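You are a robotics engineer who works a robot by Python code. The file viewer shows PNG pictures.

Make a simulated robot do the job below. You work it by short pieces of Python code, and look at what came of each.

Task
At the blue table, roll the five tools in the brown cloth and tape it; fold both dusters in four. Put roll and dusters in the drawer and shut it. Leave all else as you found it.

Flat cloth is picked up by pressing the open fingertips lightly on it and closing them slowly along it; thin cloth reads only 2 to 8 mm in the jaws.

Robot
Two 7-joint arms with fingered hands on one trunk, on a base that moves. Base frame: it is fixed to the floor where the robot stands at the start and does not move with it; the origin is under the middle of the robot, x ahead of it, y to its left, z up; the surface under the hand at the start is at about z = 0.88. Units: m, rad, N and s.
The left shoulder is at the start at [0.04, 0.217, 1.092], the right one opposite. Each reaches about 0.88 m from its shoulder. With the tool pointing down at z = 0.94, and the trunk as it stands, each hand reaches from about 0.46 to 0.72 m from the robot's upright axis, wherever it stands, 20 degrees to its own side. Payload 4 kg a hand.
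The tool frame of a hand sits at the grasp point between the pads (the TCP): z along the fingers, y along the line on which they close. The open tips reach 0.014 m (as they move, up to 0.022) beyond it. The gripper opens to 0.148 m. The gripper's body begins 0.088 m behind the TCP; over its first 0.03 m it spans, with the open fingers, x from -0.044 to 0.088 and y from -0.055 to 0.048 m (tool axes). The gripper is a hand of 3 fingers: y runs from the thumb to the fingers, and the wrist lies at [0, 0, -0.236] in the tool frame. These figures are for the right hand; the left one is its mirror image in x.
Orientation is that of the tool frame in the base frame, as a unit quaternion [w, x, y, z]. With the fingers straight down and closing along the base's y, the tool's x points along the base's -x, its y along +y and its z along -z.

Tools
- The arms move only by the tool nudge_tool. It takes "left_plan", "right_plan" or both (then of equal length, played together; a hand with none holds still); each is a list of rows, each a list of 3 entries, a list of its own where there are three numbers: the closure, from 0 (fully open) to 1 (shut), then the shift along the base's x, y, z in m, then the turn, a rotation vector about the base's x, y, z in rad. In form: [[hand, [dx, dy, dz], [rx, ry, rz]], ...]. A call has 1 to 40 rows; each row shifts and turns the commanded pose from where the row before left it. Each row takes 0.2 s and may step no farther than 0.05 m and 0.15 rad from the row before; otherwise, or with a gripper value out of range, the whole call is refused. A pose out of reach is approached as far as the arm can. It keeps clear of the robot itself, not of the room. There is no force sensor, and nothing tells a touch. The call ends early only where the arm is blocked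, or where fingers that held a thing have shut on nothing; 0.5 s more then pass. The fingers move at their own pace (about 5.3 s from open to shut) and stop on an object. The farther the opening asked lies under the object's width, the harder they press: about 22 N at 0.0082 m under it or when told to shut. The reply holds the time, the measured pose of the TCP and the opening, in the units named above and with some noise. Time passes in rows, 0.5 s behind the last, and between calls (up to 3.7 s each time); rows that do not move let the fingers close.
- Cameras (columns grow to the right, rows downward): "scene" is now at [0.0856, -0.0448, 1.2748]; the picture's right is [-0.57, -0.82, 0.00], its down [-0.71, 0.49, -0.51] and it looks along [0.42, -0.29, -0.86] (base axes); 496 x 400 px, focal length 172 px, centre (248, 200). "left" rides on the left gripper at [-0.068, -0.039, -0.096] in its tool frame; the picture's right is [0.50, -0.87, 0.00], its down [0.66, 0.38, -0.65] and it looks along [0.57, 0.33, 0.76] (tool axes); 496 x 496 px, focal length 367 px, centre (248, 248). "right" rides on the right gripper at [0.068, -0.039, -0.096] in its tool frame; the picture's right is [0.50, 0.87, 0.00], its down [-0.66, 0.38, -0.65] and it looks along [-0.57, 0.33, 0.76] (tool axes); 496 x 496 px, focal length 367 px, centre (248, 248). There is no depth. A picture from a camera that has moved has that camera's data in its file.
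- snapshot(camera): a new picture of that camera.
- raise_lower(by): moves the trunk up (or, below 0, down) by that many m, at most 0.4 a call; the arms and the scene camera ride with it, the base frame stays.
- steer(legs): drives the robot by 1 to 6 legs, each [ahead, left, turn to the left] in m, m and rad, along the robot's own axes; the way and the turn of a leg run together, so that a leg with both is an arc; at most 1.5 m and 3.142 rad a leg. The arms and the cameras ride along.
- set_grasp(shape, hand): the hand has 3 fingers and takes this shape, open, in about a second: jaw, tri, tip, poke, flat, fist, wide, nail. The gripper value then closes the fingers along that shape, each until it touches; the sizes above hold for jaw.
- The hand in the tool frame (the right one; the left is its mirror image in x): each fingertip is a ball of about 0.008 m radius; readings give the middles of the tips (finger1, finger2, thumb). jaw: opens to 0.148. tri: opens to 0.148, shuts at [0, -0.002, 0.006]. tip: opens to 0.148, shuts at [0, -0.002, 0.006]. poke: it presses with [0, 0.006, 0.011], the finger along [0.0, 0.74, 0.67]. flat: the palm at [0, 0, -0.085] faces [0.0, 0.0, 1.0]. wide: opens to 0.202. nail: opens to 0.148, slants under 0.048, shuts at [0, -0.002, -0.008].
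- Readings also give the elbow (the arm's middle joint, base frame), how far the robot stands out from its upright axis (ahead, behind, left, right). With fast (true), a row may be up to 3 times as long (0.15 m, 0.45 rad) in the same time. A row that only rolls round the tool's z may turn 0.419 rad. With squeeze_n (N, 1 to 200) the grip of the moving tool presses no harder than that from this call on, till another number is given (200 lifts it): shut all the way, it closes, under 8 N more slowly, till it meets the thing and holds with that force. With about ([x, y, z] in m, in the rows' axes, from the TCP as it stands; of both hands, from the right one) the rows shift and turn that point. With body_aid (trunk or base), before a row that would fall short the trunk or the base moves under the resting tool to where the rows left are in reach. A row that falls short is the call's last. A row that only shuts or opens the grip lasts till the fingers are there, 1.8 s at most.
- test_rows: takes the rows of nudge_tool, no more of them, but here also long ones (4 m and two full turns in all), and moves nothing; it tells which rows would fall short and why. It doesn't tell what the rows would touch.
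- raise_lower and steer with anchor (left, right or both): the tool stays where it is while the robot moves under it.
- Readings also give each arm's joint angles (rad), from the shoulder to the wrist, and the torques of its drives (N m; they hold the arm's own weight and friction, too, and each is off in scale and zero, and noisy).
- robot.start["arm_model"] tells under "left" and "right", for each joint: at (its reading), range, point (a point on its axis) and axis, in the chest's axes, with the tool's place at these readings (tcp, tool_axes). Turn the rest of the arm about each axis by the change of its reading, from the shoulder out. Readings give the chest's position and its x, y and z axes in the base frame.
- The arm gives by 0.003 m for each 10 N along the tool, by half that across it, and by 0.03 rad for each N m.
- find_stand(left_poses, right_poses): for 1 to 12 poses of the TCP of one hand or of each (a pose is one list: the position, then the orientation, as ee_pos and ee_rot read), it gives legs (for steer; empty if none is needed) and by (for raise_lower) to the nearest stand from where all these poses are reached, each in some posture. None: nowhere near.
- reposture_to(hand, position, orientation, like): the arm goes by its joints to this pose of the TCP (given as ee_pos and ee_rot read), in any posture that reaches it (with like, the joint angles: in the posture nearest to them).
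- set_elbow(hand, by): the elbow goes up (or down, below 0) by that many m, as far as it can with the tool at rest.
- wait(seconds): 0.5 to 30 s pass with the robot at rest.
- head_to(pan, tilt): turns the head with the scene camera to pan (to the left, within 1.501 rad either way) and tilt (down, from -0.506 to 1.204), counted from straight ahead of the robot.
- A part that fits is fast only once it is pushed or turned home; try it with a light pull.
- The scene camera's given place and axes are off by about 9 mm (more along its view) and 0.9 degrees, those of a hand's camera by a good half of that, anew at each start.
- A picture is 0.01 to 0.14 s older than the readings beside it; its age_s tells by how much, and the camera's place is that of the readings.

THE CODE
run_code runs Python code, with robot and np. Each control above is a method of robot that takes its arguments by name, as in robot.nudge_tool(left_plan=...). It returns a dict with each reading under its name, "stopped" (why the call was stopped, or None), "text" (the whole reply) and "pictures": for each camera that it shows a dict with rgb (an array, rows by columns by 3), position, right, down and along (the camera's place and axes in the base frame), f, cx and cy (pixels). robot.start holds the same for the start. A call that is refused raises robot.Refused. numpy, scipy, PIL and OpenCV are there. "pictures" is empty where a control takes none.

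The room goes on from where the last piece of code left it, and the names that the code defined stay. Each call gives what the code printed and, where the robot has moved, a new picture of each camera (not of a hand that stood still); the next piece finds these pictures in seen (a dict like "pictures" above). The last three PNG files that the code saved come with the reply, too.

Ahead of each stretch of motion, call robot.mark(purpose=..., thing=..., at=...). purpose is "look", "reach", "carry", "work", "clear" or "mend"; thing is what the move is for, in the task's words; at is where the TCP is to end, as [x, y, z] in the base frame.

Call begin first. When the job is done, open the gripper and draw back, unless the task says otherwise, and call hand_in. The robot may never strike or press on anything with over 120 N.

Request:
begin()

```text
The code runs in /workdir/runs/start0.
clock: 0.0
left_ee_pos: [0.4514, -0.0323, 0.9802]
left_ee_rot: [-0.001, 0.0, 1.0, 0.0]
left_opening: 0.148
left_shape: jaw
left_fingertips: [[-0.0711, 0.0411, 0.0061], [0.0707, 0.0413, 0.0064], [0.0002, -0.0819, 0.0061]]
left_joint angles: [1.951, 0.148, -1.681, 1.613, -1.772, 1.822, -0.714]
left_joint torques: [21.4, 1.36, 4.73, -3.11, 0.06, -0.11, 0.0]
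left_elbow: [0.381, 0.241, 1.225]
right_ee_pos: [0.3817, -0.4952, 1.1008]
right_ee_rot: [0.0, 0.001, 1.0, 0.001]
right_opening: 0.148
right_shape: jaw
right_fingertips: [[0.0711, 0.0415, 0.0067], [-0.0712, 0.0409, 0.0058], [-0.0001, -0.082, 0.0056]]
right_joint angles: [-0.11, 2.328, 0.052, 1.571, -1.384, 1.806, 1.042]
right_joint torques: [8.83, 12.7, 5.89, -5.3, 0.08, 0.03, 0.02]
right_elbow: [0.098, -0.481, 1.339]
trunk travel left (down, up): [-0.262, 0.244]
robot x, y, heading: [-0.0004, -0.0008, 0.0]
stands out: [0.55, 0.28, 0.3, 0.59]
chest position: [0.0042, -0.0021, 1.0911]
chest axes: [[1.0, 0.0, -0.0038], [0.0, 1.0, 0.0019], [0.0038, -0.0019, 1.0]]
head pan, tilt: [-0.607, 1.035]
at 0 s; pictures: scene, right, left
```

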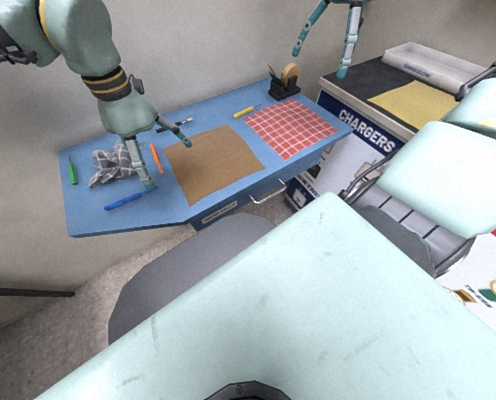

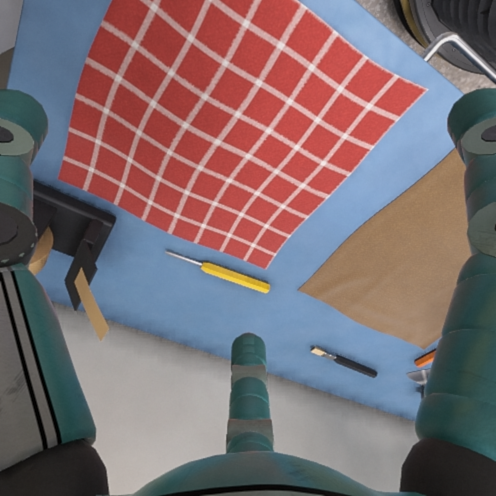

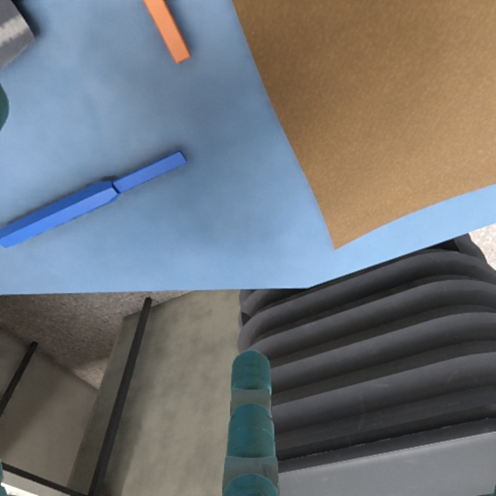

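```python
import numpy as np, cv2, json
from PIL import Image
print(robot.start.keys())
for k,v in robot.start.items():
    if k not in('pictures',): print(k, str(v)[:1500])
P=robot.start['pictures']
for k,v in P.items():
    print(k,{a:(b if a!='rgb' else b.shape) for a,b in v.items()})
def save(pic,name,box=None,s=3):
    im=pic['rgb'] if isinstance(pic,dict) else pic
    if box is not None:
        x0,y0,x1,y1=box; im=im[y0:y1,x0:x1]
    im=cv2.resize(im,None,fx=s,fy=s,interpolation=cv2.INTER_CUBIC)
    Image.fromarray(im).save(name)
save(P['scene'],'a.png',(40,30,380,260),4)
```

```text
dict_keys(['stopped', 'text', 'clock', 'left_ee_pos', 'left_ee_rot', 'left_opening', 'left_shape', 'left_fingertips', 'left_joint angles', 'left_joint torques', 'left_elbow', 'right_ee_pos', 'right_ee_rot', 'right_opening', 'right_shape', 'right_fingertips', 'right_joint angles', 'right_joint torques', 'right_elbow', 'trunk travel left (down, up)', 'robot x, y, heading', 'stands out', 'chest position', 'chest axes', 'head pan, tilt', 'pictures', 'arm_model'])
stopped None
text clock: 0.0
left_ee_pos: [0.4514, -0.0323, 0.9802]
left_ee_rot: [-0.001, 0.0, 1.0, 0.0]
left_opening: 0.148
left_shape: jaw
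left_fingertips: [[-0.0711, 0.0411, 0.0061], [0.0707, 0.0413, 0.0064], [0.0002, -0.0819, 0.0061]]
left_joint angles: [1.951, 0.148, -1.681, 1.613, -1.772, 1.822, -0.714]
left_joint torques: [21.4, 1.36, 4.73, -3.11, 0.06, -0.11, 0.0]
left_elbow: [0.381, 0.241, 1.225]
right_ee_pos: [0.3817, -0.4952, 1.1008]
right_ee_rot: [0.0, 0.001, 1.0, 0.001]
right_opening: 0.148
right_shape: jaw
right_fingertips: [[0.0711, 0.0415, 0.0067], [-0.0712, 0.0409, 0.0058], [-0.0001, -0.082, 0.0056]]
right_joint angles: [-0.11, 2.328, 0.052, 1.571, -1.384, 1.806, 1.042]
right_joint torques: [8.83, 12.7, 5.89, -5.3, 0.08, 0.03, 0.02]
right_elbow: [0.098, -0.481, 1.339]
trunk travel left (down, up): [-0.262, 0.244]
robot x, y, heading: [-0.0004, -0.0008, 0.0]
stands out: [0.55, 0.28, 0.3, 0.59]
chest position: [0.0042, -0.0021, 1.0911]
chest axes: [[1.0, 0.0, -0.0038], [0.0, 1.0, 0.0019], [0.0038, -0.0019, 1.0]]
head pan, tilt: [-0.607, 1.035]
clock 0.0
left_ee_pos [0.4514, -0.0323, 0.9802]
left_ee_rot [-0.001, 0.0, 1.0, 0.0]
left_opening 0.148
left_shape jaw
left_fingertips [[-0.0711, 0.0411, 0.0061], [0.0707, 0.0413, 0.0064], [0.0002, -0.0819, 0.0061]]
left_joint angles [1.951, 0.148, -1.681, 1.613, -1.772, 1.822, -0.714]
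left_joint torques [21.4, 1.36, 4.73, -3.11, 0.06, -0.11, 0.0]
left_elbow [0.381, 0.241, 1.225]
right_ee_pos [0.3817, -0.4952, 1.1008]
right_ee_rot [0.0, 0.001, 1.0, 0.001]
right_opening 0.148
right_shape jaw
right_fingertips [[0.0711, 0.0415, 0.0067], [-0.0712, 0.0409, 0.0058], [-0.0001, -0.082, 0.0056]]
right_joint angles [-0.11, 2.328, 0.052, 1.571, -1.384, 1.806, 1.042]
right_joint torques [8.83, 12.7, 5.89, -5.3, 0.08, 0.03, 0.02]
right_elbow [0.098, -0.481, 1.339]
trunk travel left (down, up) [-0.262, 0.244]
robot x, y, heading [-0.0004, -0.0008, 0.0]
stands out [0.55, 0.28, 0.3, 0.59]
chest position [0.0042, -0.0021, 1.0911]
chest axes [[1.0, 0.0, -0.0038], [0.0, 1.0, 0.0019], [0.0038, -0.0019, 1.0]]
head pan, tilt [-0.607, 1.035]
arm_model {'left': {'at': [1.95128, 0.14888, -1.6804, 1.61199, -1.77116, 1.82282, -0.71349], 'range': [[-1.15192, 2.96706], [-0.40143, 2.56563], [-2.56563, 2.56563], [0.03491, 2.51327], [-2.86234, 2.86234], [-2.86234, 2.86234], [-3.00197, 3.00197]], 'point': [[0.0358, 0.1485, 0.0007], [0.0358, 0.2187, 0.0005], [0.1363, 0.235, 0.0411], [0.376, 0.2436, 0.1345], [0.4162, 0.159, 0.1403], [0.4426, -0.0277, 0.1291], [0.4429, -0.0279, 0.0741]], 'axis': [[0.0, -1.0, 0.0019], [-0.3748, 0.0018, 0.9271], [-0.9168, -0.149, -0.3704], [0.3576, 0.1063, -0.9278], [-0.1397, 0.9884, 0.0594], [0.6521, 0.568, 0.5021], [-0.0057, 0.0031, 1.0]], 'slides': [False, False, False, False, False, False, False], 'tcp': [0.4439, -0.0285, -0.1066], 'tool_axes': [[-1.0, 0.0003, -0.0057], [0.0004, 1.0, -0.0031], [0.0057, -0.0031, -1.0]]}, 'right': {'at': [-0.1103, 2.32775, 0.05271, 1.57027, -1.38387, 1.80676, 1.04214], 'range': [[-1.15192, 2.96706], [-0.40143, 2.56563], [-2.56563, 2.56563], [0.03491, 2.51327], [-2.86234, 2.86234], [-2.86234, 2.86234], [-3.00197, 3.00197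]], 'point': [[0.0358, -0.1443, 0.0012], [0.0358, -0.2144, 0.0014], [0.0438, -0.2939, 0.0763], [0.0925, -0.4784, 0.2492], [0.1833, -0.497, 0.2637], [0.3716, -0.4903, 0.2509], [0.372, -0.4904, 0.1959]], 'axis': [[0.0, -1.0, 0.0019], [-0.9943, 0.0002, 0.1063], [0.073, -0.7257, 0.6842], [0.0248, 0.6871, 0.7261], [0.9971, 0.0357, -0.0679], [0.441, 0.7459, -0.4992], [0.0071, -0.0029, -1.0]], 'slides': [False, False, False, False, False, False, False], 'tcp': 
scene {'position': array([ 0.0856, -0.0448,  1.2748]), 'right': array([-5.714e-01, -8.207e-01,  6.000e-04]), 'down': array([-0.7075,  0.4923, -0.5071]), 'along': array([ 0.4158, -0.2902, -0.8619]), 'f': 171.9, 'cx': 248.0, 'cy': 200.0, 'age_s': 0.034, 'rgb': (400, 496, 3)}
right {'position': array([ 0.3141, -0.5349,  1.1971]), 'right': array([-0.4994,  0.8664,  0.0024]), 'down': array([0.6569, 0.3768, 0.653 ]), 'along': array([ 0.5648,  0.3277, -0.7573]), 'f': 366.9, 'cx': 248.0, 'cy': 248.0, 'age_s': 0.042, 'rgb': (496, 496, 3)}
left {'position': array([ 0.5192, -0.0716,  1.076 ]), 'right': array([-0.5002, -0.866 ,  0.001 ]), 'down': array([-0.6529,  0.3778,  0.6564]), 'along': array([-0.5688,  0.3277, -0.7544]), 'f': 366.9, 'cx': 248.0, 'cy': 248.0, 'age_s': 0.043, 'rgb': (496, 496, 3)}
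at 0 s; pictures: a.png
```

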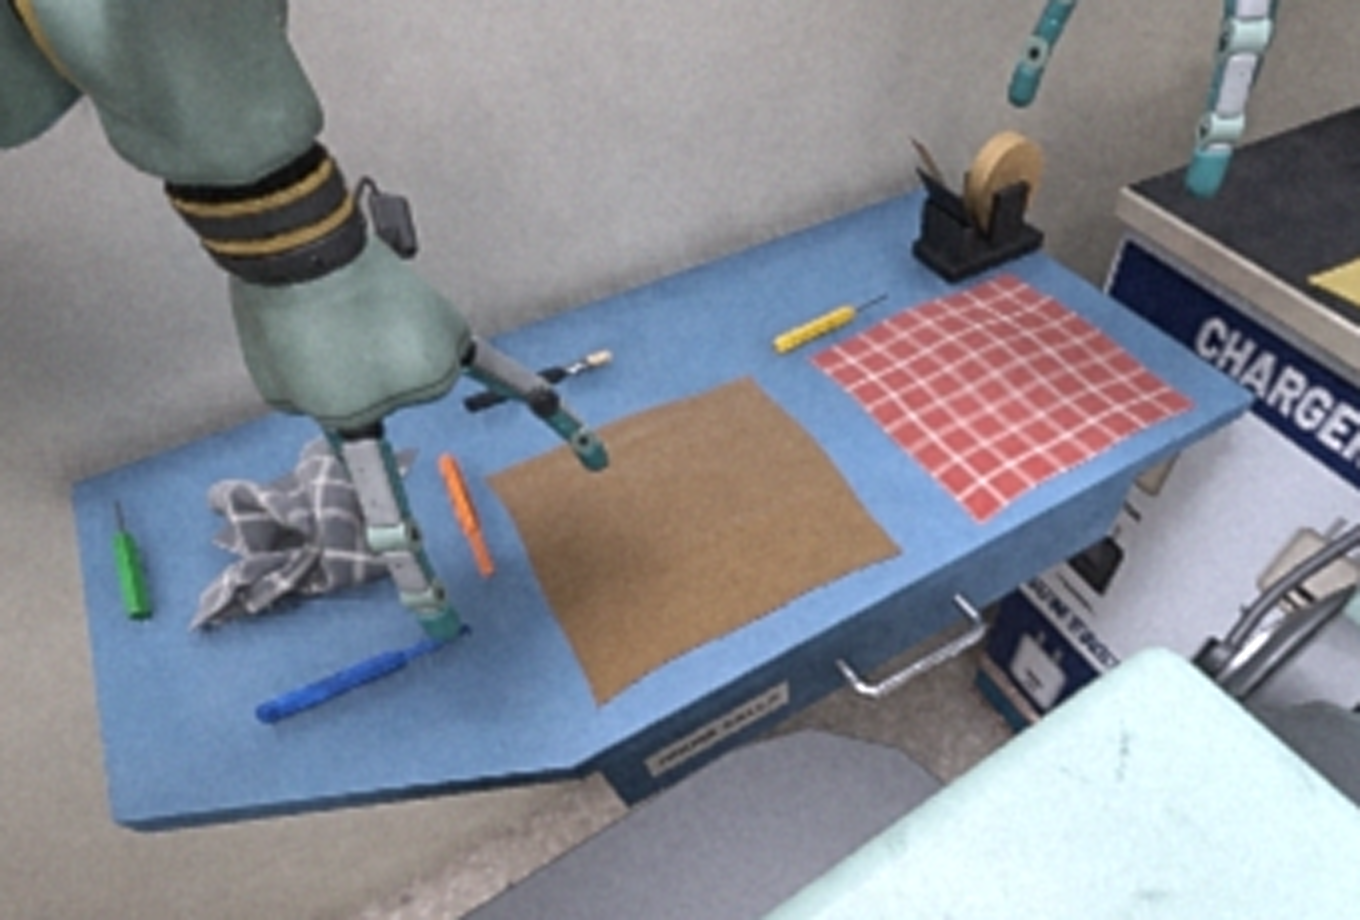

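```python
def ray(pic,u,v):
    d=np.array(pic['along'])+ (u-pic['cx'])/pic['f']*np.array(pic['right'])+(v-pic['cy'])/pic['f']*np.array(pic['down'])
    return np.array(pic['position']),d/np.linalg.norm(d)
def hit(pic,u,v,z=0.88):
    o,d=ray(pic,u,v); return o+d*(z-o[2])/d[2]
def proj(pic,p):
    p=np.asarray(p,float); q=p-np.array(pic['position'])
    a=q@np.array(pic['along'])
    return np.stack([pic['cx']+pic['f']*(q@np.array(pic['right']))/a, pic['cy']+pic['f']*(q@np.array(pic['down']))/a],-1)
def tri(obs):
    A=np.zeros((3,3));b=np.zeros(3)
    for pic,u,v in obs:
        o,d=ray(pic,u,v);M=np.eye(3)-np.outer(d,d);A+=M;b+=M@o
    p=np.linalg.solve(A,b)
    return p,[np.round(proj(pic,p)-[u,v],1).tolist() for pic,u,v in obs]
def top(pic,name=None,xr=(0.15,0.85),yr=(-0.75,0.55),z=0.88,res=0.001,grid=0.05):
    # image: up = +x, left = +y
    xs=np.arange(xr[1],xr[0],-res); ys=np.arange(yr[1],yr[0],-res)
    X,Y=np.meshgrid(xs,ys,indexing='ij')
    Pn=np.stack([X,Y,np.full_like(X,z)],-1)
    uv=proj(pic,Pn).astype(np.float32)
    a=(Pn-np.array(pic['position']))@np.array(pic['along'])
    uv[a<=0]=-10
    im=cv2.remap(pic['rgb'],uv[...,0]-0.0,uv[...,1]-0.0,cv2.INTER_CUBIC)
    im=np.ascontiguousarray(im)
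    if grid:
        ov=im.copy()
        for x in np.arange(np.ceil(xr[0]/grid)*grid,xr[1],grid):
            r=int(round((xr[1]-x)/res)); cv2.line(ov,(0,r),(im.shape[1],r),(255,255,255),1)
        for y in np.arange(np.ceil(yr[0]/grid)*grid,yr[1],grid):
            c=int(round((yr[1]-y)/res)); cv2.line(ov,(c,0),(c,im.shape[0]),(255,255,255),1)
        im=cv2.addWeighted(ov,0.3,im,0.7,0)
        for x in np.arange(np.ceil(xr[0]/grid)*grid,xr[1],grid):
            r=int(round((xr[1]-x)/res)); cv2.putText(im,'%.2f'%x,(2,r-2),0,0.4,(255,255,0),1)
        for y in np.arange(np.ceil(yr[0]/grid)*grid,yr[1],grid):
            c=int(round((yr[1]-y)/res)); cv2.putText(im,'%.2f'%y,(c+1,12),0,0.37,(255,255,0),1)
    if name: Image.fromarray(im).save(name)
    return im
top(P['scene'],'a.png');top(P['right'],'b.png');top(P['left'],'c.png');
```

```text
at 0 s; pictures: a.png, b.png, c.png
```

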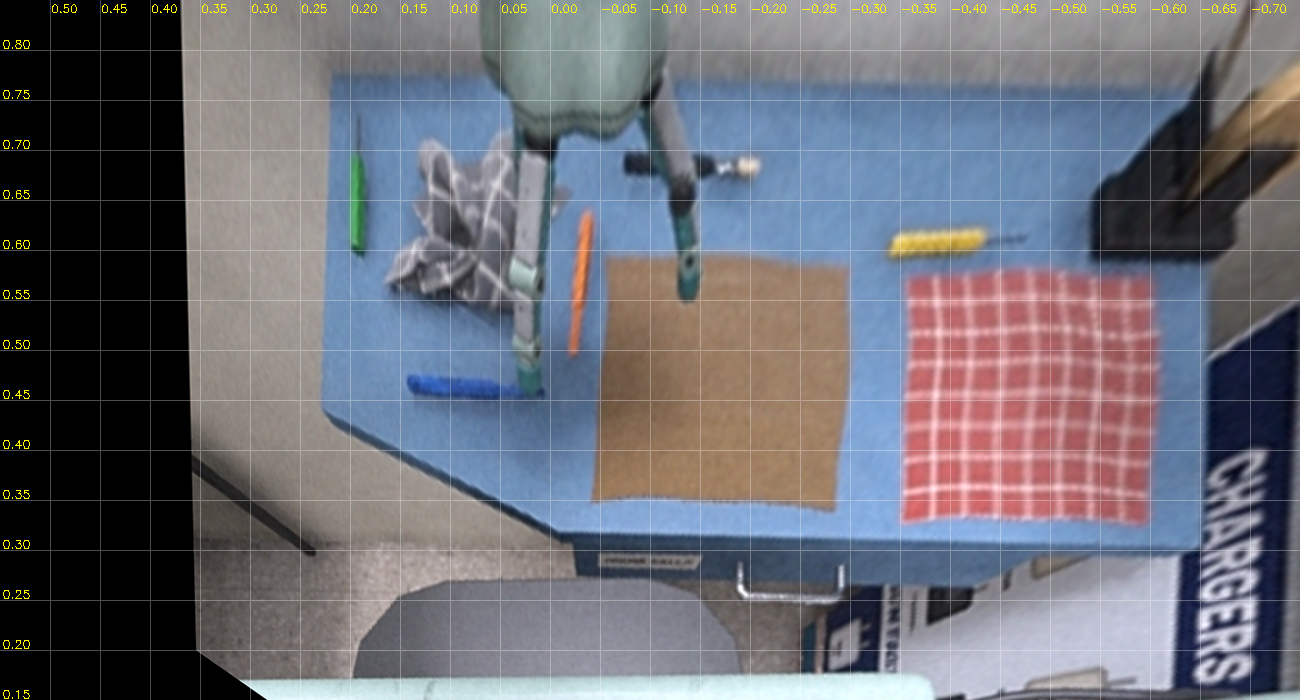

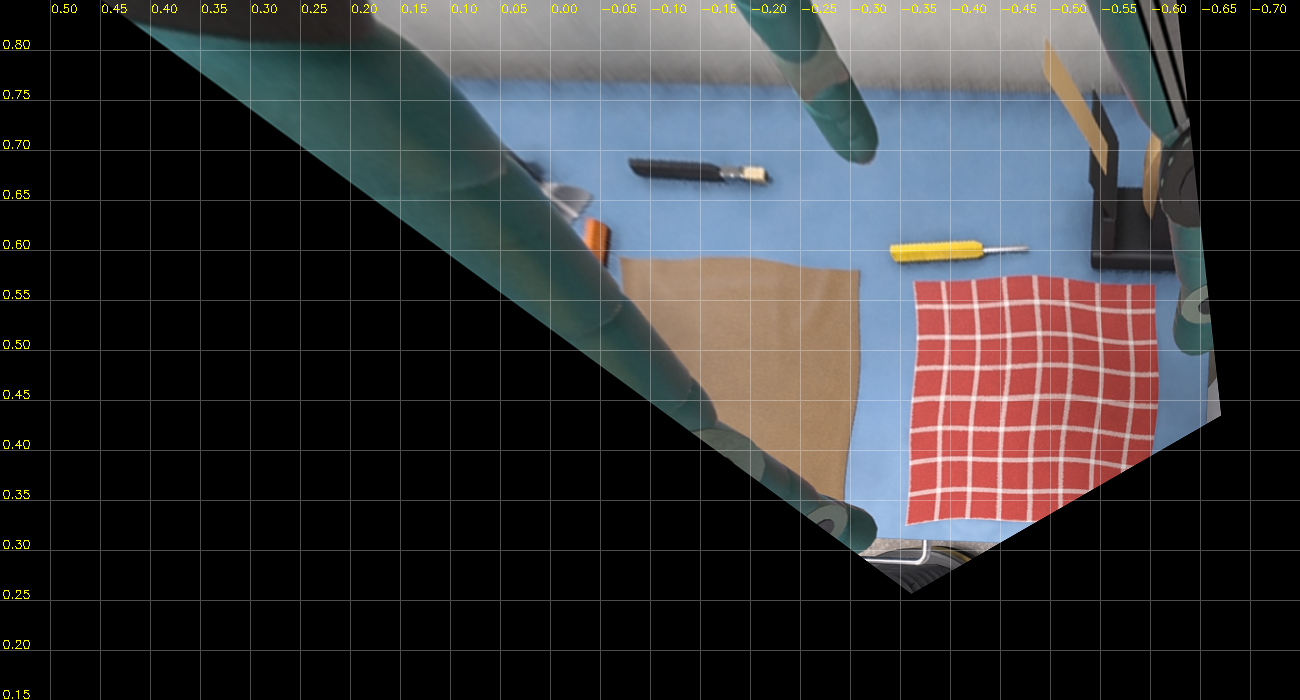

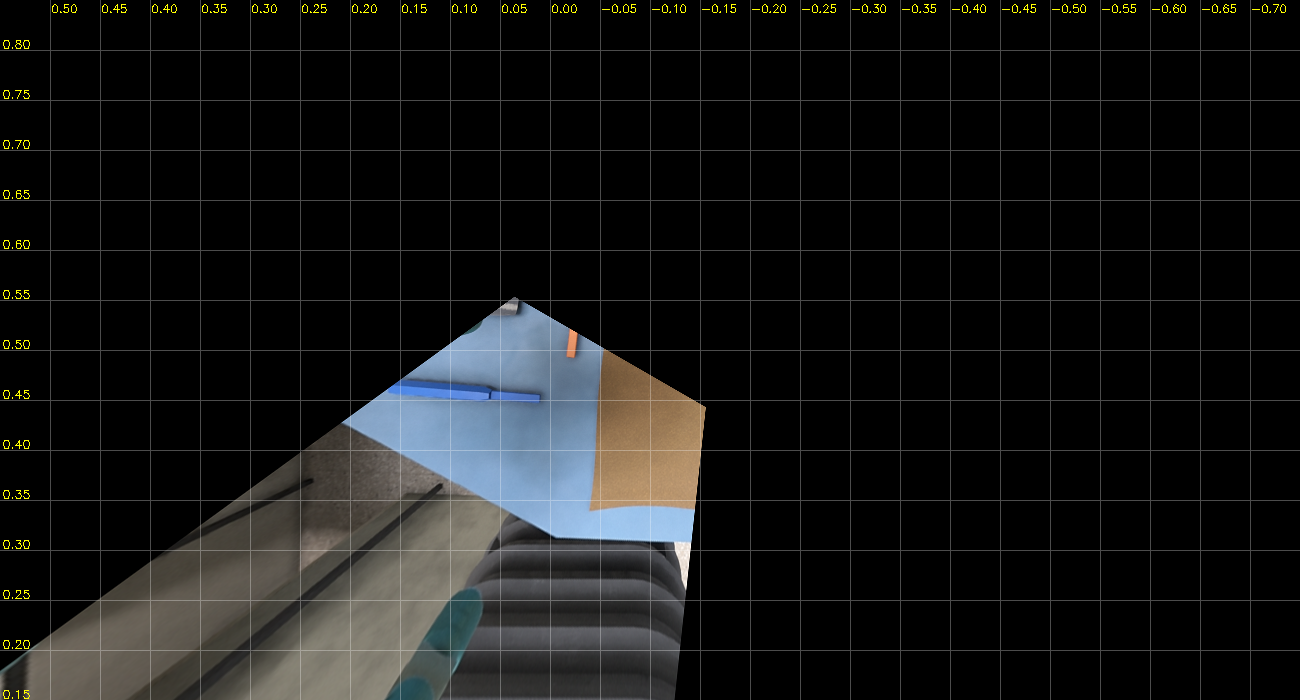

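```python
def avg(cam,n=6):
    ps=[robot.snapshot(camera=cam) for _ in range(n)]
    ps=[p['pictures'][cam] for p in ps]
    q=dict(ps[0]); q['rgb']=np.clip(np.mean([p['rgb'].astype(float) for p in ps],0),0,255).astype(np.uint8)
    for k in('position','right','down','along'): q[k]=np.mean([p[k] for p in ps],0)
    return q
r=robot.snapshot(camera='scene'); print(r['text'][:300]); print(r.keys())
S0=avg('scene',8); R0=avg('right',3); L0=avg('left',3)
save(S0,'a.png',(250,50,330,120),12)
save(R0,'b.png',(0,150,170,360),5)
save(S0,'c.png',(50,100,210,240),8)
```

```text
taken
dict_keys(['stopped', 'text', 'taken', 'pictures'])
at 0 s; pictures: a.png, b.png, c.png
```

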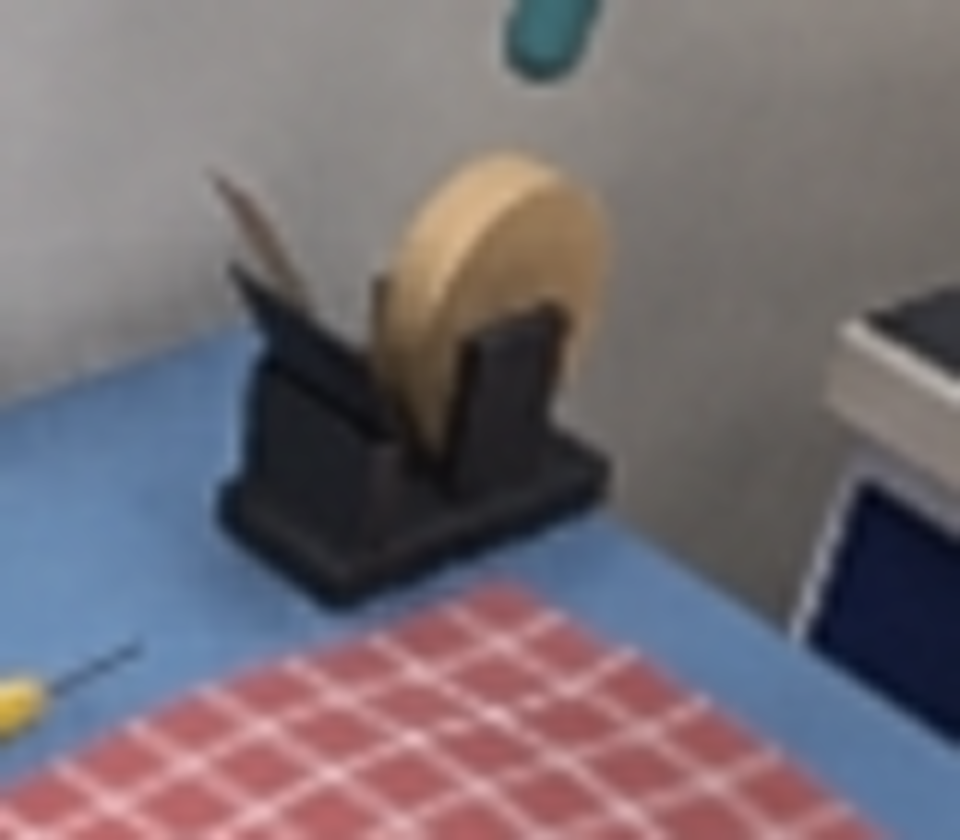

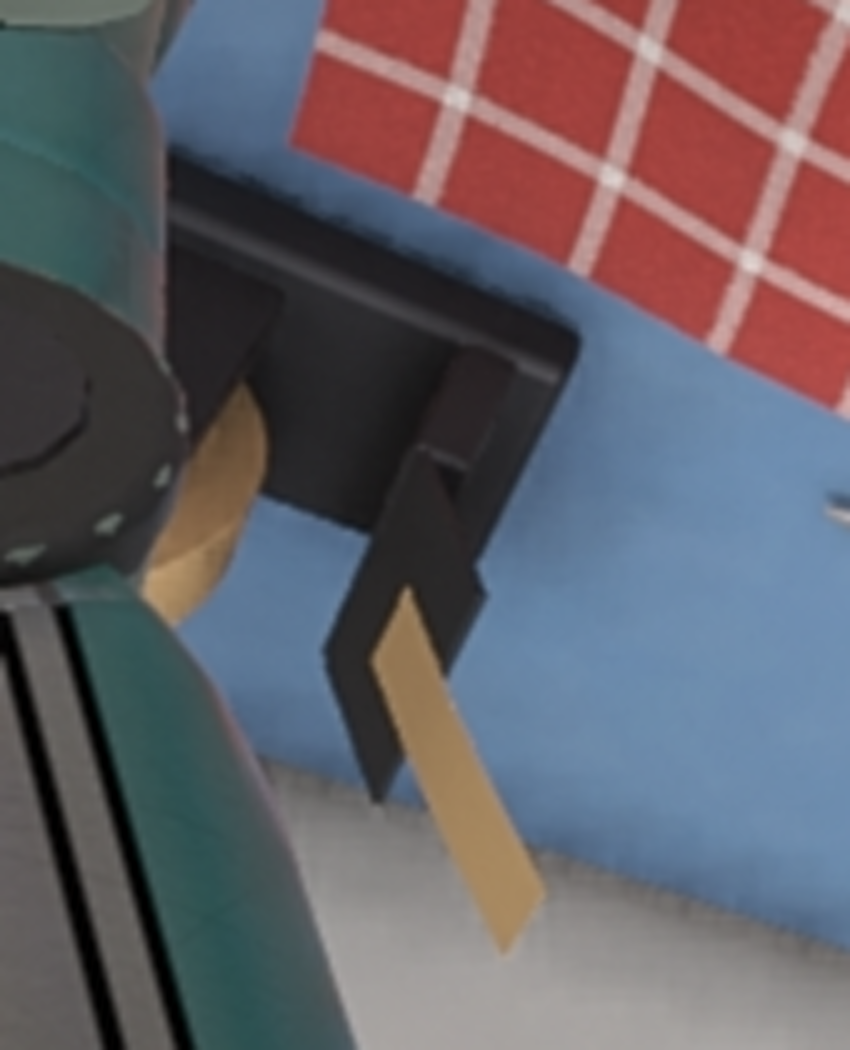

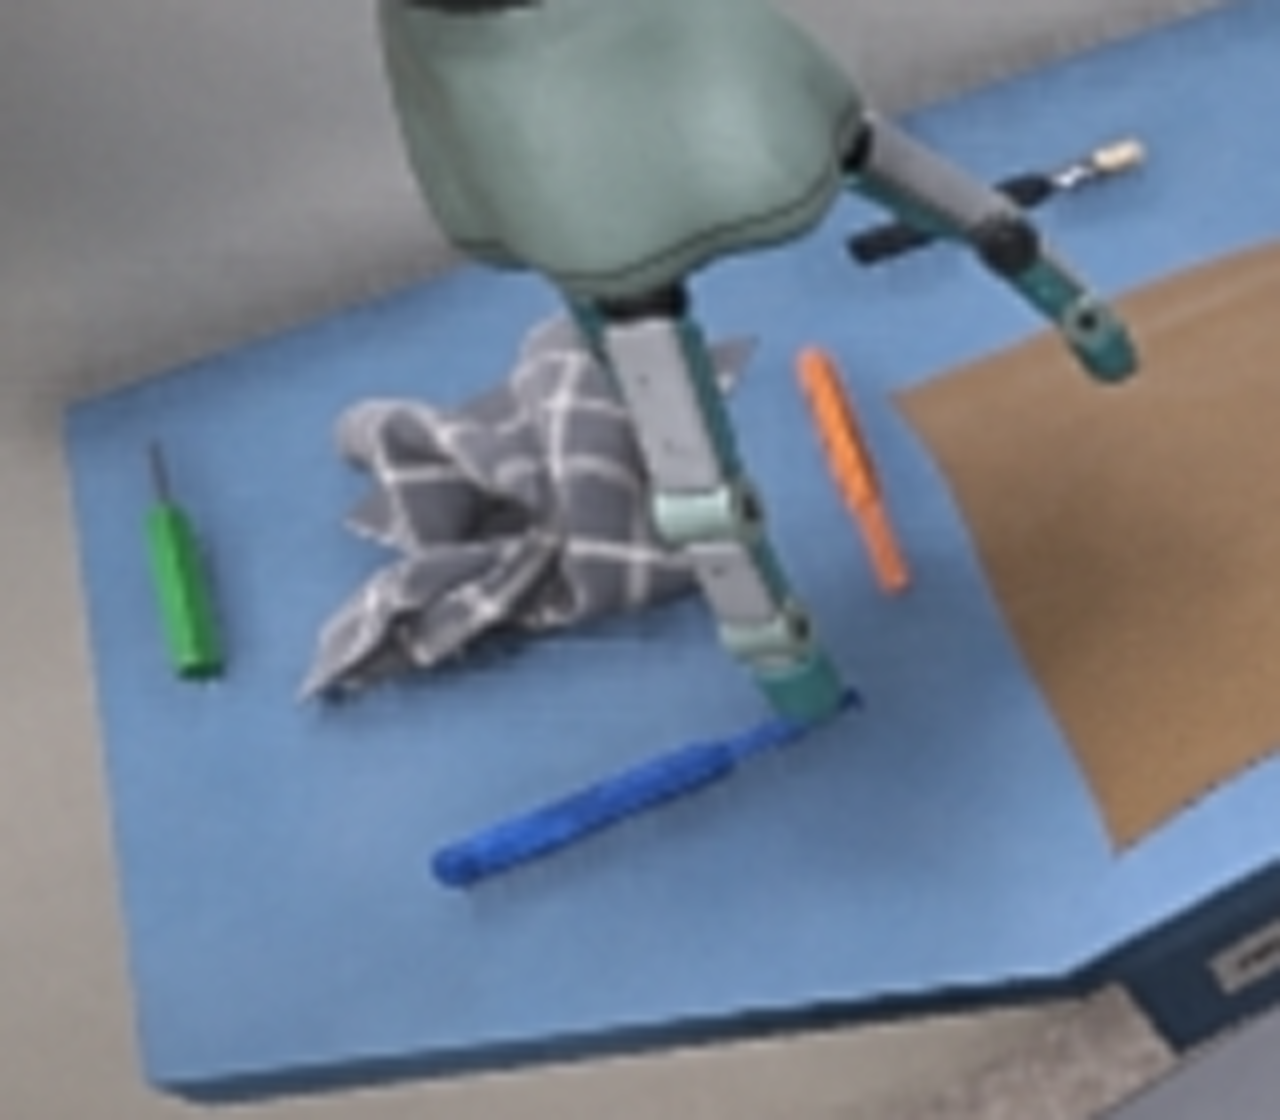

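```python
from scipy.spatial.transform import Rotation as Rot
from scipy.optimize import least_squares
def top(pic,name=None,xr=(0.25,0.85),yr=(-0.75,0.35),z=0.88,res=0.001,grid=0.05):
    xs=np.arange(xr[1],xr[0],-res); ys=np.arange(yr[1],yr[0],-res)
    X,Y=np.meshgrid(xs,ys,indexing='ij')
    Pn=np.stack([X,Y,np.full_like(X,z)],-1)
    uv=proj(pic,Pn).astype(np.float32)
    a=(Pn-np.array(pic['position']))@np.array(pic['along'])
    uv[a<=0]=-10
    im=np.ascontiguousarray(cv2.remap(pic['rgb'],uv[...,0]-0.5,uv[...,1]-0.5,cv2.INTER_CUBIC))
    if grid:
        ov=im.copy()
        gx=np.arange(np.ceil(xr[0]/grid)*grid,xr[1],grid); gy=np.arange(np.ceil(yr[0]/grid)*grid,yr[1],grid)
        for x in gx:
            r=int(round((xr[1]-x)/res)); cv2.line(ov,(0,r),(im.shape[1],r),(255,255,255),1)
        for y in gy:
            c=int(round((yr[1]-y)/res)); cv2.line(ov,(c,0),(c,im.shape[0]),(255,255,255),1)
        im=cv2.addWeighted(ov,0.3,im,0.7,0)
        for x in gx:
            r=int(round((xr[1]-x)/res)); cv2.putText(im,'%.2f'%x,(2,r-2),0,0.4,(255,255,0),1)
        for y in gy:
            c=int(round((yr[1]-y)/res)); cv2.putText(im,'%.2f'%y,(c+1,12),0,0.37,(255,255,0),1)
    if name: Image.fromarray(im).save(name)
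    return im
np.set_printoptions(precision=4,suppress=True,linewidth=160)
sc=lambda X,Y:(40+X/4,30+Y/4)
print('tape tip',tri([(R0,105,334.5),(S0,267.5,64.2)]))
print('red far-left',tri([(R0,266,269),(S0,*sc(810,360))]))
print('red near-left',tri([(R0,428,89),(S0,*sc(983,523))]))
print('red far-right',tri([(R0,58,179),(S0,*sc(1012,274))]))
print('brown far-right',tri([(R0,297,289),(S0,*sc(750,377))]))
print('brown near-left',tri([(L0,335,250),(S0,*sc(598,708))]))
print('table corner',tri([(L0,308,288),(S0,*sc(585,765))]))
print('handle right corner',tri([(R0,450,36),(S0,*sc(983,630))]))
print('handle right root',tri([(R0,426,58),(S0,*sc(957,596))]))
AM=robot.start['arm_model']
def fk(side,q):
    m=AM[side]; R=np.eye(3); t=np.zeros(3); pts=[]
    for i in range(7):
        a=np.array(m['axis'][i]);a=a/np.linalg.norm(a);p=np.array(m['point'][i])
        pts.append(R@p+t)
        Ri=Rot.from_rotvec(a*(q[i]-m['at'][i])).as_matrix()
        t=R@(p-Ri@p)+t; R=R@Ri
    return R@np.array(m['tcp'])+t, R@np.array(m['tool_axes']).T, np.array(pts)
for s in('left','right'):
    print(s,AM[s]['range'],fk(s,robot.start[s+'_joint angles'])[0], AM[s]['tool_axes'])
import inspect
print([a for a in dir(robot) if not a.startswith('_')])
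for a in ['nudge_tool','test_rows','find_stand','steer','set_grasp','reposture_to','mark']:
    try: print(a,inspect.signature(getattr(robot,a)),getattr(robot,a).__doc__)
    except Exception as e: print(a,e)
```

```text
tape tip (array([ 0.6276, -0.5075,  0.9951]), [[-1.3, 4.9], [0.5, 1.5]])
red far-left (array([ 0.5728, -0.3596,  0.8751]), [[-0.0, 0.1], [0.0, 0.0]])
red near-left (array([ 0.3251, -0.3542,  0.8789]), [[-0.1, 0.4], [0.1, 0.1]])
red far-right (array([ 0.5662, -0.604 ,  0.8796]), [[-0.0, 0.0], [0.0, -0.0]])
brown far-right (array([ 0.5872, -0.3032,  0.8714]), [[-0.1, 0.6], [0.1, 0.2]])
brown near-left (array([ 0.3428, -0.0403,  0.8844]), [[0.6, -0.2], [-0.2, 0.1]])
table corner (array([ 0.3137, -0.012 ,  0.8816]), [[6.1, -2.3], [-2.1, 0.7]])
handle right corner (array([ 0.2817, -0.3326,  0.8051]), [[0.7, -1.9], [-0.4, -0.2]])
handle right root (array([ 0.3123, -0.3367,  0.8097]), [[-1.7, 5.7], [1.3, 0.8]])
left [[-1.15192, 2.96706], [-0.40143, 2.56563], [-2.56563, 2.56563], [0.03491, 2.51327], [-2.86234, 2.86234], [-2.86234, 2.86234], [-3.00197, 3.00197]] [ 0.4437 -0.0287 -0.1071] [[-1.0, 0.0003, -0.0057], [0.0004, 1.0, -0.0031], [0.0057, -0.0031, -1.0]]
right [[-1.15192, 2.96706], [-0.40143, 2.56563], [-2.56563, 2.56563], [0.03491, 2.51327], [-2.86234, 2.86234], [-2.86234, 2.86234], [-3.00197, 3.00197]] [ 0.3732 -0.4911  0.0151] [[-1.0, 0.0009, -0.0071], [0.0009, 1.0, -0.0028], [0.0071, -0.0029, -1.0]]
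['Refused', 'start']
nudge_tool (**given) None
test_rows (**given) None
find_stand (**given) None
steer (**given) None
set_grasp (**given) None
reposture_to (**given) None
mark (**given) None
at 0 s; pictures: none, as the robot has not moved
```

```python
RD=np.diag([-1.,1,-1])
def Ryaw(deg): return Rot.from_euler('z',deg,degrees=True).as_matrix()@RD
def quat(R):
    q=Rot.from_matrix(R).as_quat(); return [float(q[3]),float(q[0]),float(q[1]),float(q[2])]
def Rq(q): return Rot.from_quat([q[1],q[2],q[3],q[0]]).as_matrix()
AX={s:np.array(AM[s]['axis'])/np.linalg.norm(AM[s]['axis'],axis=1)[:,None] for s in AM}
PT={s:np.array(AM[s]['point']) for s in AM}
def rod(a,th):
    K=np.array([[0,-a[2],a[1]],[a[2],0,-a[0]],[-a[1],a[0],0]]); return np.eye(3)+np.sin(th)*K+(1-np.cos(th))*K@K
def fkj(side,q):
    m=AM[side]; R=np.eye(3); t=np.zeros(3); pts=[];axs=[]
    for i in range(7):
        a=AX[side][i];p=PT[side][i]
        pts.append(R@p+t); axs.append(R@a)
        Ri=rod(a,q[i]-m['at'][i]); t=R@(p-Ri@p)+t; R=R@Ri
    p=R@np.array(m['tcp'])+t; pts=np.array(pts);axs=np.array(axs)
    J=np.vstack([np.cross(axs,p-pts).T,axs.T])
    return p,R@np.array(m['tool_axes']).T,J,pts
def ik(side,p,R,q0,it=60):
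    lo,hi=np.array(AM[side]['range']).T; lo=lo+0.03;hi=hi-0.03
    q=np.clip(np.array(q0,float),lo,hi)
    for k in range(it):
        pp,RR,J,_=fkj(side,q)
        e=np.r_[p-pp,0.3*Rot.from_matrix(R@RR.T).as_rotvec()]
        if np.linalg.norm(e)<3e-4: break
        J=J.copy();J[3:]*=0.3
        dq=J.T@np.linalg.solve(J@J.T+1e-4*np.eye(6),e)
        bad=((q+dq<lo)|(q+dq>hi))
        if bad.any():
            J[:,bad]=0; dq2=J.T@np.linalg.solve(J@J.T+1e-4*np.eye(6),e); dq=np.where(bad,dq,dq2)
        dq*=min(1,0.4/np.abs(dq).max())
        q=np.clip(q+dq,lo,hi)
    return q,np.linalg.norm(e)
chest0=np.array(robot.start['chest position'])
for dz in(0,0.1,0.2):
    print('trunk',dz,'right hand; cols y=+0.3..-0.7')
    for x in np.arange(0.8,0.24,-0.05):
        row=''
        for y in np.arange(0.3,-0.71,-0.05):
            best=9
            for yaw,q0 in((-90,robot.start['right_joint angles']),(0,[1.0,1.0,-0.8,1.5,-1.5,1.8,0.5])):
                q,e=ik('right',np.array([x,y,0.895])-chest0-[0,0,dz],Ryaw(yaw),q0); best=min(best,e)
                if best<1e-3:break
            row+=' #' if best<1e-3 else ' .'
        print('%.2f'%x,row)
```

```text
trunk 0 right hand; cols y=+0.3..-0.7
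0.80  . . . . . . . . . . . . . . . . . . . . .
0.75  . . . . . . . . . . . . . . . . . . . . .
0.70  . . . . . . . . . . . . . . . . . . . . .
0.65  . . . . . . . # # # # # # # # . . . . . .
0.60  . . . . # # # # # # # # # # # # # . . . .
0.55  . . . # # # # # # # # # # # # # # # # . .
0.50  . . . # # # # # # # # # # # # # # # # # .
0.45  . . # # # # # # # # # # # # # # # # # # #
0.40  . . # # # # # # # # # # # # # # # # # # #
0.35  . . # # # # # # # # # # # # # # # # # # #
0.30  . . . # # # # # . . . . . # # # # # # # #
0.25  . . . . . # # . . . . . . . # # # # # # #
trunk 0.1 right hand; cols y=+0.3..-0.7
0.80  . . . . . . . . . . . . . . . . . . . . .
0.75  . . . . . . . . . . . . . . . . . . . . .
0.70  . . . . . . . . . . . . . . . . . . . . .
0.65  . . . . . . . # # # # # # # # . . . . . .
0.60  . . . . . # # # # # # # # # # # # . . . .
0.55  . . . # # # # # # # # # # # # # # # # . .
0.50  . . . # # # # # # # # # # # # # # # # # .
0.45  . . # # # # # # # # # # # # # # # # # # #
0.40  . . # # # # # # # # # # # # # # # # # # #
0.35  . . # . . # . . . # # # # # # # # # # # #
0.30  . . # . . . . . . . . . # # # # # # # # #
0.25  . . # . . . . . . . . . . . # # # # # # #
trunk 0.2 right hand; cols y=+0.3..-0.7
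0.80  . . . . . . . . . . . . . . . . . . . . .
0.75  . . . . . . . . . . . . . . . . . . . . .
0.70  . . . . . . . . . . . . . . . . . . . . .
0.65  . . . . . . . . # # # # # # . . . . . . .
0.60  . . . . . # # # # # # # # # # # . . . . .
0.55  . . . . # # # # # # # # # # # # # # . . .
0.50  . . . # # # # # # # # # # # # # # # # . .
0.45  . . # # # # # # # # # # # # # # # # # # .
0.40  . . # # # . . # # # # # # # # # # # # # #
0.35  . . # # . . . . # # # # # # # # # # # # #
0.30  . . # . . . . . . # # # # # # # # # # # #
0.25  . . # # . . . . # . . . # # # # # # # # #
at 0 s; pictures: none, as the robot has not moved
```

```python
a=top(L0,None,xr=(0.42,0.54),yr=(-0.07,0.18),z=0.886,res=0.00025,grid=0.01)
Image.fromarray(a).save('a.png')
b=top(R0,None,xr=(0.56,0.72),yr=(-0.50,-0.04),z=0.886,res=0.00035,grid=0.02)
Image.fromarray(b).save('b.png')
c=top(S0,None,xr=(0.42,0.78),yr=(-0.25,0.25),z=0.886,res=0.0005,grid=0.02)
Image.fromarray(c).save('c.png')
cmd={s:[np.array(robot.start[s+'_ee_pos']),Rq(robot.start[s+'_ee_rot']),0.0] for s in('left','right')}
def trow(side,poses):
    p,R,c=cmd[side]; rows=[]
    for pp,RR in poses:
        rows.append([c,(np.array(pp)-p).tolist(),Rot.from_matrix(RR@R.T).as_rotvec().tolist()]); p,R=np.array(pp),RR
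    return rows
def test(side,poses):
    r=robot.test_rows(**{side+'_plan':trow(side,poses)}); return r['text']
print(test('right',[([0.598,-0.385,0.95],Ryaw(92)),([0.598,-0.385,0.89],Ryaw(92)),([0.47,-0.15,0.95],Ryaw(90)),([0.68,-0.125,0.93],Ryaw(87)),([0.68,-0.125,0.89],Ryaw(87))]))
print(test('left',[([0.46,0.1,0.95],Ryaw(86)),([0.46,0.1,0.89],Ryaw(86)),([0.47,-0.15,0.95],Ryaw(90)),([0.47,-0.15,0.9],Ryaw(90)),([0.58,-0.03,0.95],Ryaw(-5)),([0.58,-0.03,0.89],Ryaw(-5)),([0.47,-0.15,0.95],Ryaw(90)),([0.64,0.19,0.95],Ryaw(179)),([0.64,0.19,0.89],Ryaw(179))]))
```

```text
right hand would fall short: row 4, 5 (row 4: joint 1, 2 at its end (1 is at the shoulder); short by 0.208 m and 0.052 rad; another posture of the arm reaches the last pose; with body_aid the robot looks for a place from which the rows are in reach)
right fingertips at the last pose, as now bent (base frame): [[0.634, -0.193, 0.885], [0.641, -0.051, 0.886], [0.761, -0.128, 0.886]]
every row is in reach
left fingertips at the last pose, as now bent (base frame): [[0.567, 0.151, 0.885], [0.709, 0.149, 0.885], [0.64, 0.273, 0.885]]
at 0 s; pictures: scene, a.png, b.png, c.png
```

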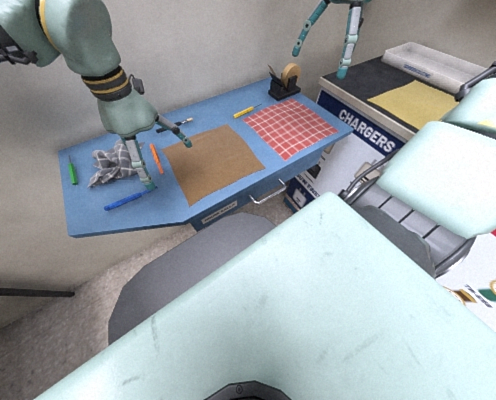

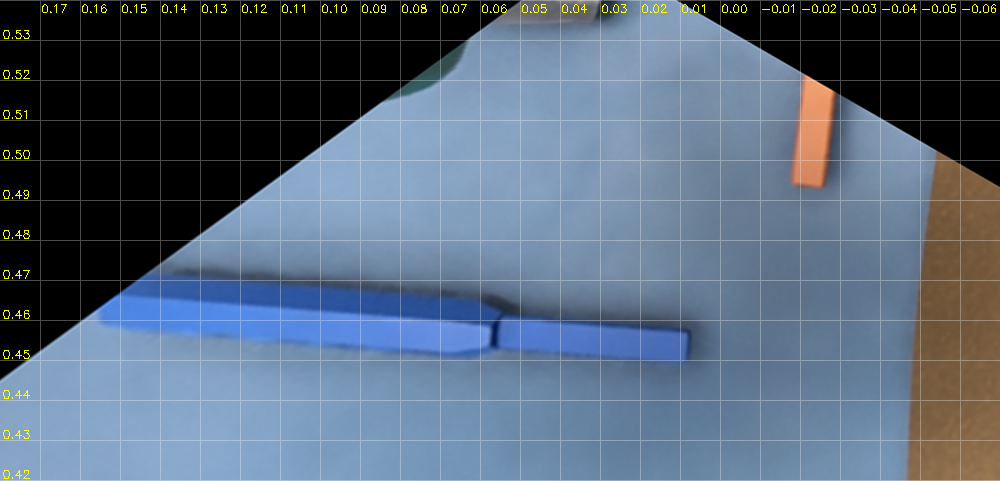

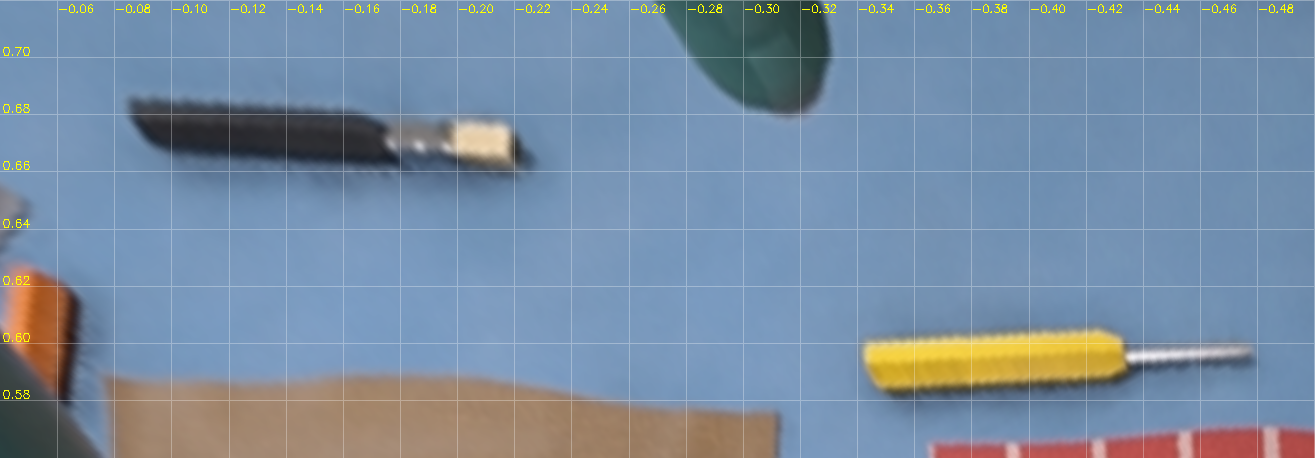

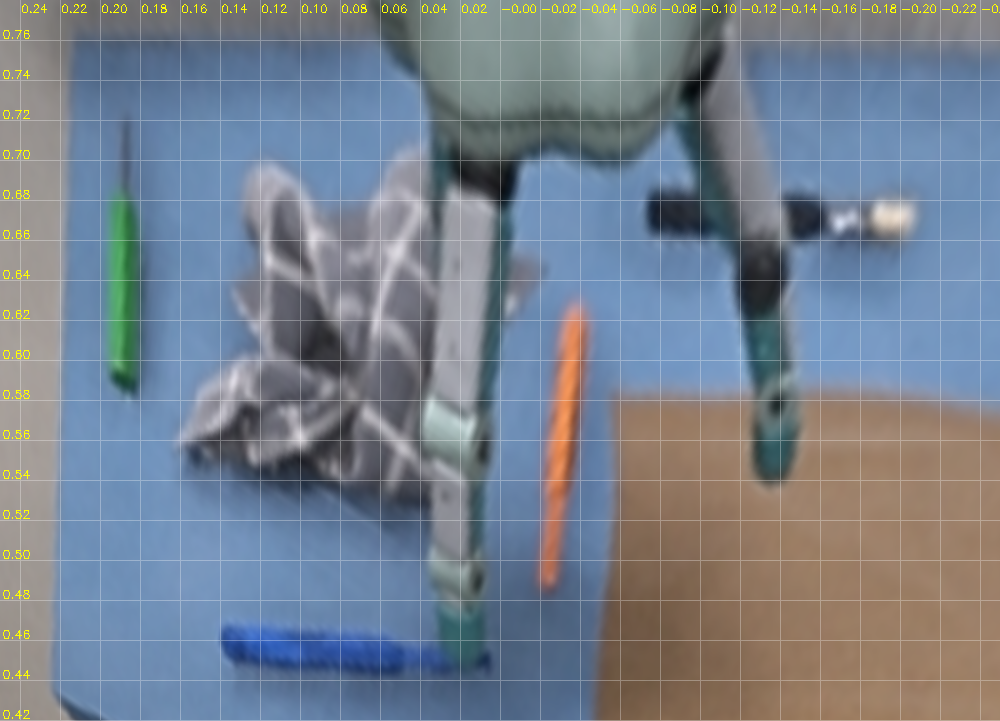

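```python
import itertools
ql=np.array(robot.start['left_joint angles']); pl,Rl,_,ptl=fkj('left',ql)
M=np.diag([1,-1,1.]); Mx=np.diag([-1.,1,1])
for sg in itertools.product([1,-1],repeat=4):
    q=ql.copy(); q[[2,4,5,6]]*=sg
    p,R,_,pt=fkj('right',q)
    e=np.linalg.norm(p-M@pl); er=np.degrees(np.linalg.norm(Rot.from_matrix(R@(M@Rl@Mx).T).as_rotvec()))
    if e<0.15: print(sg,e,er)
def sols(side,p,R,chest=None,n=60,seed=0):
    rng=np.random.default_rng(seed); lo,hi=np.array(AM[side]['range']).T; out=[]
    ch=chest0 if chest is None else chest
    for i in range(n):
        q,e=ik(side,np.array(p)-ch,R,rng.uniform(lo,hi))
        if e<1e-3:
            out.append((np.min(np.minimum(q-lo,hi-q)),q,fkj(side,q)[3][3]+ch))
    out.sort(key=lambda t:-t[0]); return out
for m,q,el in sols('right',[0.594,-0.389,0.97],Ryaw(92))[:25]: print(round(m,2),q.round(2),el.round(3))
print()
for m,q,el in sols('right',[0.674,-0.13,0.885],Ryaw(87))[:15]: print(round(m,2),q.round(2),el.round(3))
```

```text
(1, 1, 1, 1) 0.003957064299932168 0.23571434021360843
(1, 1, 1, -1) 0.003906966886014482 81.81784732625921
0.7 [ 1.82  0.74 -1.7   1.03 -2.16  2.12 -0.47] [ 0.322 -0.439  1.163]
0.64 [ 1.92  0.72 -1.92  1.03 -1.93  1.97 -0.41] [ 0.319 -0.435  1.185]
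0.47 [ 1.74  0.74 -1.51  1.03  2.39 -2.24 -2.08] [ 0.326 -0.44   1.145]
0.33 [ 1.67  0.73 -1.35  1.03 -2.53  2.36 -0.62] [ 0.33  -0.438  1.13 ]
0.29 [ 1.61 -0.12  1.21  1.03  0.78  2.46 -1.88] [ 0.405 -0.202  1.118]
0.25 [ 2.03  0.67 -2.19  1.03  2.61 -1.81 -2.38] [ 0.317 -0.425  1.212]
0.16 [ 1.99 -0.09  2.08  1.03 -1.65 -1.71  2.85] [ 0.38  -0.211  1.229]
0.14 [ 2.11  0.62 -2.42  1.03 -1.44  1.69 -0.38] [ 0.317 -0.411  1.233]
0.14 [ 2.03 -0.06  2.2   1.03 -1.79 -1.64  2.86] [ 0.375 -0.219  1.241]
0.13 [ 2.11  0.62 -2.42  1.03  2.73 -1.68 -2.5 ] [ 0.317 -0.411  1.234]
0.12 [ 2.07 -0.03  2.31  1.03 -1.93 -1.58  2.88] [ 0.37  -0.229  1.252]
0.09 [ 1.54 -0.08  1.04  1.03 -0.12 -2.68 -2.91] [ 0.406 -0.212  1.097]
0.07 [-1.08  2.49  0.87  1.03 -1.59  1.77 -0.38] [ 0.317 -0.421  1.22 ]
0.06 [-1.06  2.5   0.81  1.03 -1.53  1.73 -0.38] [ 0.317 -0.417  1.225]
0.05 [ 1.51 -0.06  0.96  1.03  0.72  2.81 -2.13] [ 0.406 -0.218  1.089]
0.05 [-1.1   2.48  0.92  1.03 -1.64  1.79 -0.38] [ 0.317 -0.423  1.215]
0.05 [-1.1   2.47  0.93  1.03 -1.65  1.8  -0.38] [ 0.317 -0.424  1.214]
0.05 [ 1.74 -0.14  1.52  1.03 -0.93 -2.15  2.96] [ 0.4   -0.194  1.158]
0.04 [-1.03  2.52  0.73  1.03 -1.45  1.69 -0.38] [ 0.317 -0.412  1.233]
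0.04 [ 1.73 -0.14  1.5   1.03 -0.91 -2.17  2.96] [ 0.4   -0.194  1.156]
0.04 [-1.03  2.53  0.71  1.03 -1.43  1.68 -0.38] [ 0.317 -0.41   1.234]
0.03 [ 1.51 -0.06  0.95  1.03  0.71  2.83 -2.15] [ 0.406 -0.219  1.087]
0.03 [ 1.51 -0.06  0.95  1.03  0.71  2.83 -2.15] [ 0.406 -0.219  1.087]
0.03 [ 1.51 -0.06  0.95  1.03  0.71  2.83 -2.15] [ 0.406 -0.219  1.087]
0.03 [ 1.73 -0.14  1.48  1.03 -0.89 -2.18  2.97] [ 0.401 -0.194  1.154]

0.42 [ 1.64  0.06 -1.7   0.46 -2.04  1.92 -0.17] [ 0.406 -0.209  1.115]
0.42 [ 1.54  0.05 -1.22  0.46  1.97 -2.1  -1.99] [ 0.406 -0.207  1.094]
0.42 [ 1.67  0.05 -1.89  0.45 -1.83  1.86 -0.16] [ 0.405 -0.206  1.122]
0.42 [ 1.71  0.03 -2.11  0.45 -1.58  1.79 -0.15] [ 0.404 -0.203  1.13 ]
0.42 [ 1.68  0.05 -1.94  0.45 -1.77  1.84 -0.15] [ 0.405 -0.206  1.124]
0.4 [ 1.47 -0.   -0.73  0.45  1.57 -2.27 -1.96] [ 0.405 -0.195  1.078]
0.34 [ 1.42 -0.07 -0.36  0.46  1.25 -2.36 -1.98] [ 0.404 -0.182  1.069]
0.21 [ 1.42 -0.19  0.28  0.45  1.94  2.37 -0.78] [ 0.4   -0.155  1.069]
0.21 [ 1.42 -0.2   0.29  0.46  1.93  2.37 -0.78] [ 0.4   -0.154  1.069]
0.19 [ 1.42 -0.21  0.36  0.46  1.86  2.36 -0.79] [ 0.4   -0.151  1.069]
0.19 [ 1.43 -0.21  0.36  0.45  1.86  2.35 -0.79] [ 0.4   -0.152  1.07 ]
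0.19 [ 1.43 -0.21  0.39  0.45  1.84  2.35 -0.79] [ 0.4   -0.151  1.07 ]
0.18 [ 1.43 -0.22  0.42  0.45  1.81  2.34 -0.79] [ 0.4   -0.149  1.071]
0.17 [ 1.44 -0.23  0.51  0.46  1.73  2.32 -0.8 ] [ 0.399 -0.146  1.072]
0.09 [ 1.52  0.04 -1.09  0.45 -2.77  2.15 -0.33] [ 0.406 -0.204  1.089]
at 0 s; pictures: none, as the robot has not moved
```

```python
save(S0,'a.png',(270,20,496,330),4)
for uv in[(285,199),(297,211)]: print('floor',hit(S0,*uv,z=0.0))
for z in(0.85,0.9,0.95,1.0): print(z,hit(S0,321,77,z),hit(S0,418,130,z),hit(S0,385,53,z))
q0=np.array(robot.start['right_joint angles']); q1=np.array([1.92,0.72,-1.92,1.03,-1.93,1.97,-0.41])
for t in np.linspace(0,1,9):
    p,R,_,pt=fkj('right',q0+(q1-q0)*t); print(round(t,2),p+chest0,R[:,2].round(2),'elbow',(pt[3]+chest0).round(2),'wrist',(pt[5]+chest0).round(2))
```

```text
floor [ 0.5263 -0.742   0.    ]
floor [ 0.3816 -0.7471  0.    ]
0.85 [ 0.6642 -0.8888  0.85  ] [ 0.1757 -0.8897  0.85  ] [ 0.6471 -1.4006  0.85  ]
0.9 [ 0.5961 -0.7894  0.9   ] [ 0.1651 -0.7902  0.9   ] [ 0.581 -1.241  0.9  ]
0.95 [ 0.528  -0.6901  0.95  ] [ 0.1545 -0.6908  0.95  ] [ 0.5149 -1.0814  0.95  ]
1.0 [ 0.4599 -0.5908  1.    ] [ 0.1439 -0.5913  1.    ] [ 0.4488 -0.9218  1.    ]
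0.0 [ 0.3774 -0.4932  1.1062] [ 0.01 -0.   -1.  ] elbow [ 0.1  -0.48  1.34] wrist [ 0.38 -0.49  1.34]
0.12 [ 0.3348 -0.5689  1.0711] [ 0.1   0.13 -0.99] elbow [ 0.04 -0.53  1.28] wrist [ 0.31 -0.6   1.3 ]
0.25 [ 0.3152 -0.6025  1.0031] [ 0.15  0.27 -0.95] elbow [ 0.02 -0.56  1.21] wrist [ 0.28 -0.67  1.23]
0.38 [ 0.3294 -0.5947  0.9282] [ 0.16  0.41 -0.9 ] elbow [ 0.04 -0.58  1.14] wrist [ 0.29 -0.69  1.14]
0.5 [ 0.3722 -0.5555  0.8702] [ 0.11  0.5  -0.86] elbow [ 0.08 -0.58  1.08] wrist [ 0.35 -0.67  1.07]
0.62 [ 0.4301 -0.5005  0.843 ] [ 0.03  0.52 -0.85] elbow [ 0.15 -0.56  1.06] wrist [ 0.42 -0.62  1.04]
0.75 [ 0.4906 -0.4467  0.85  ] [-0.05  0.45 -0.89] elbow [ 0.22 -0.53  1.07] wrist [ 0.5  -0.55  1.06]
0.88 [ 0.5466 -0.4076  0.8912] [-0.07  0.27 -0.96] elbow [ 0.28 -0.49  1.11] wrist [ 0.56 -0.47  1.12]
1.0 [ 0.5935 -0.3889  0.9688] [-0.  0. -1.] elbow [ 0.32 -0.44  1.18] wrist [ 0.59 -0.39  1.2 ]
at 0 s; pictures: a.png
```

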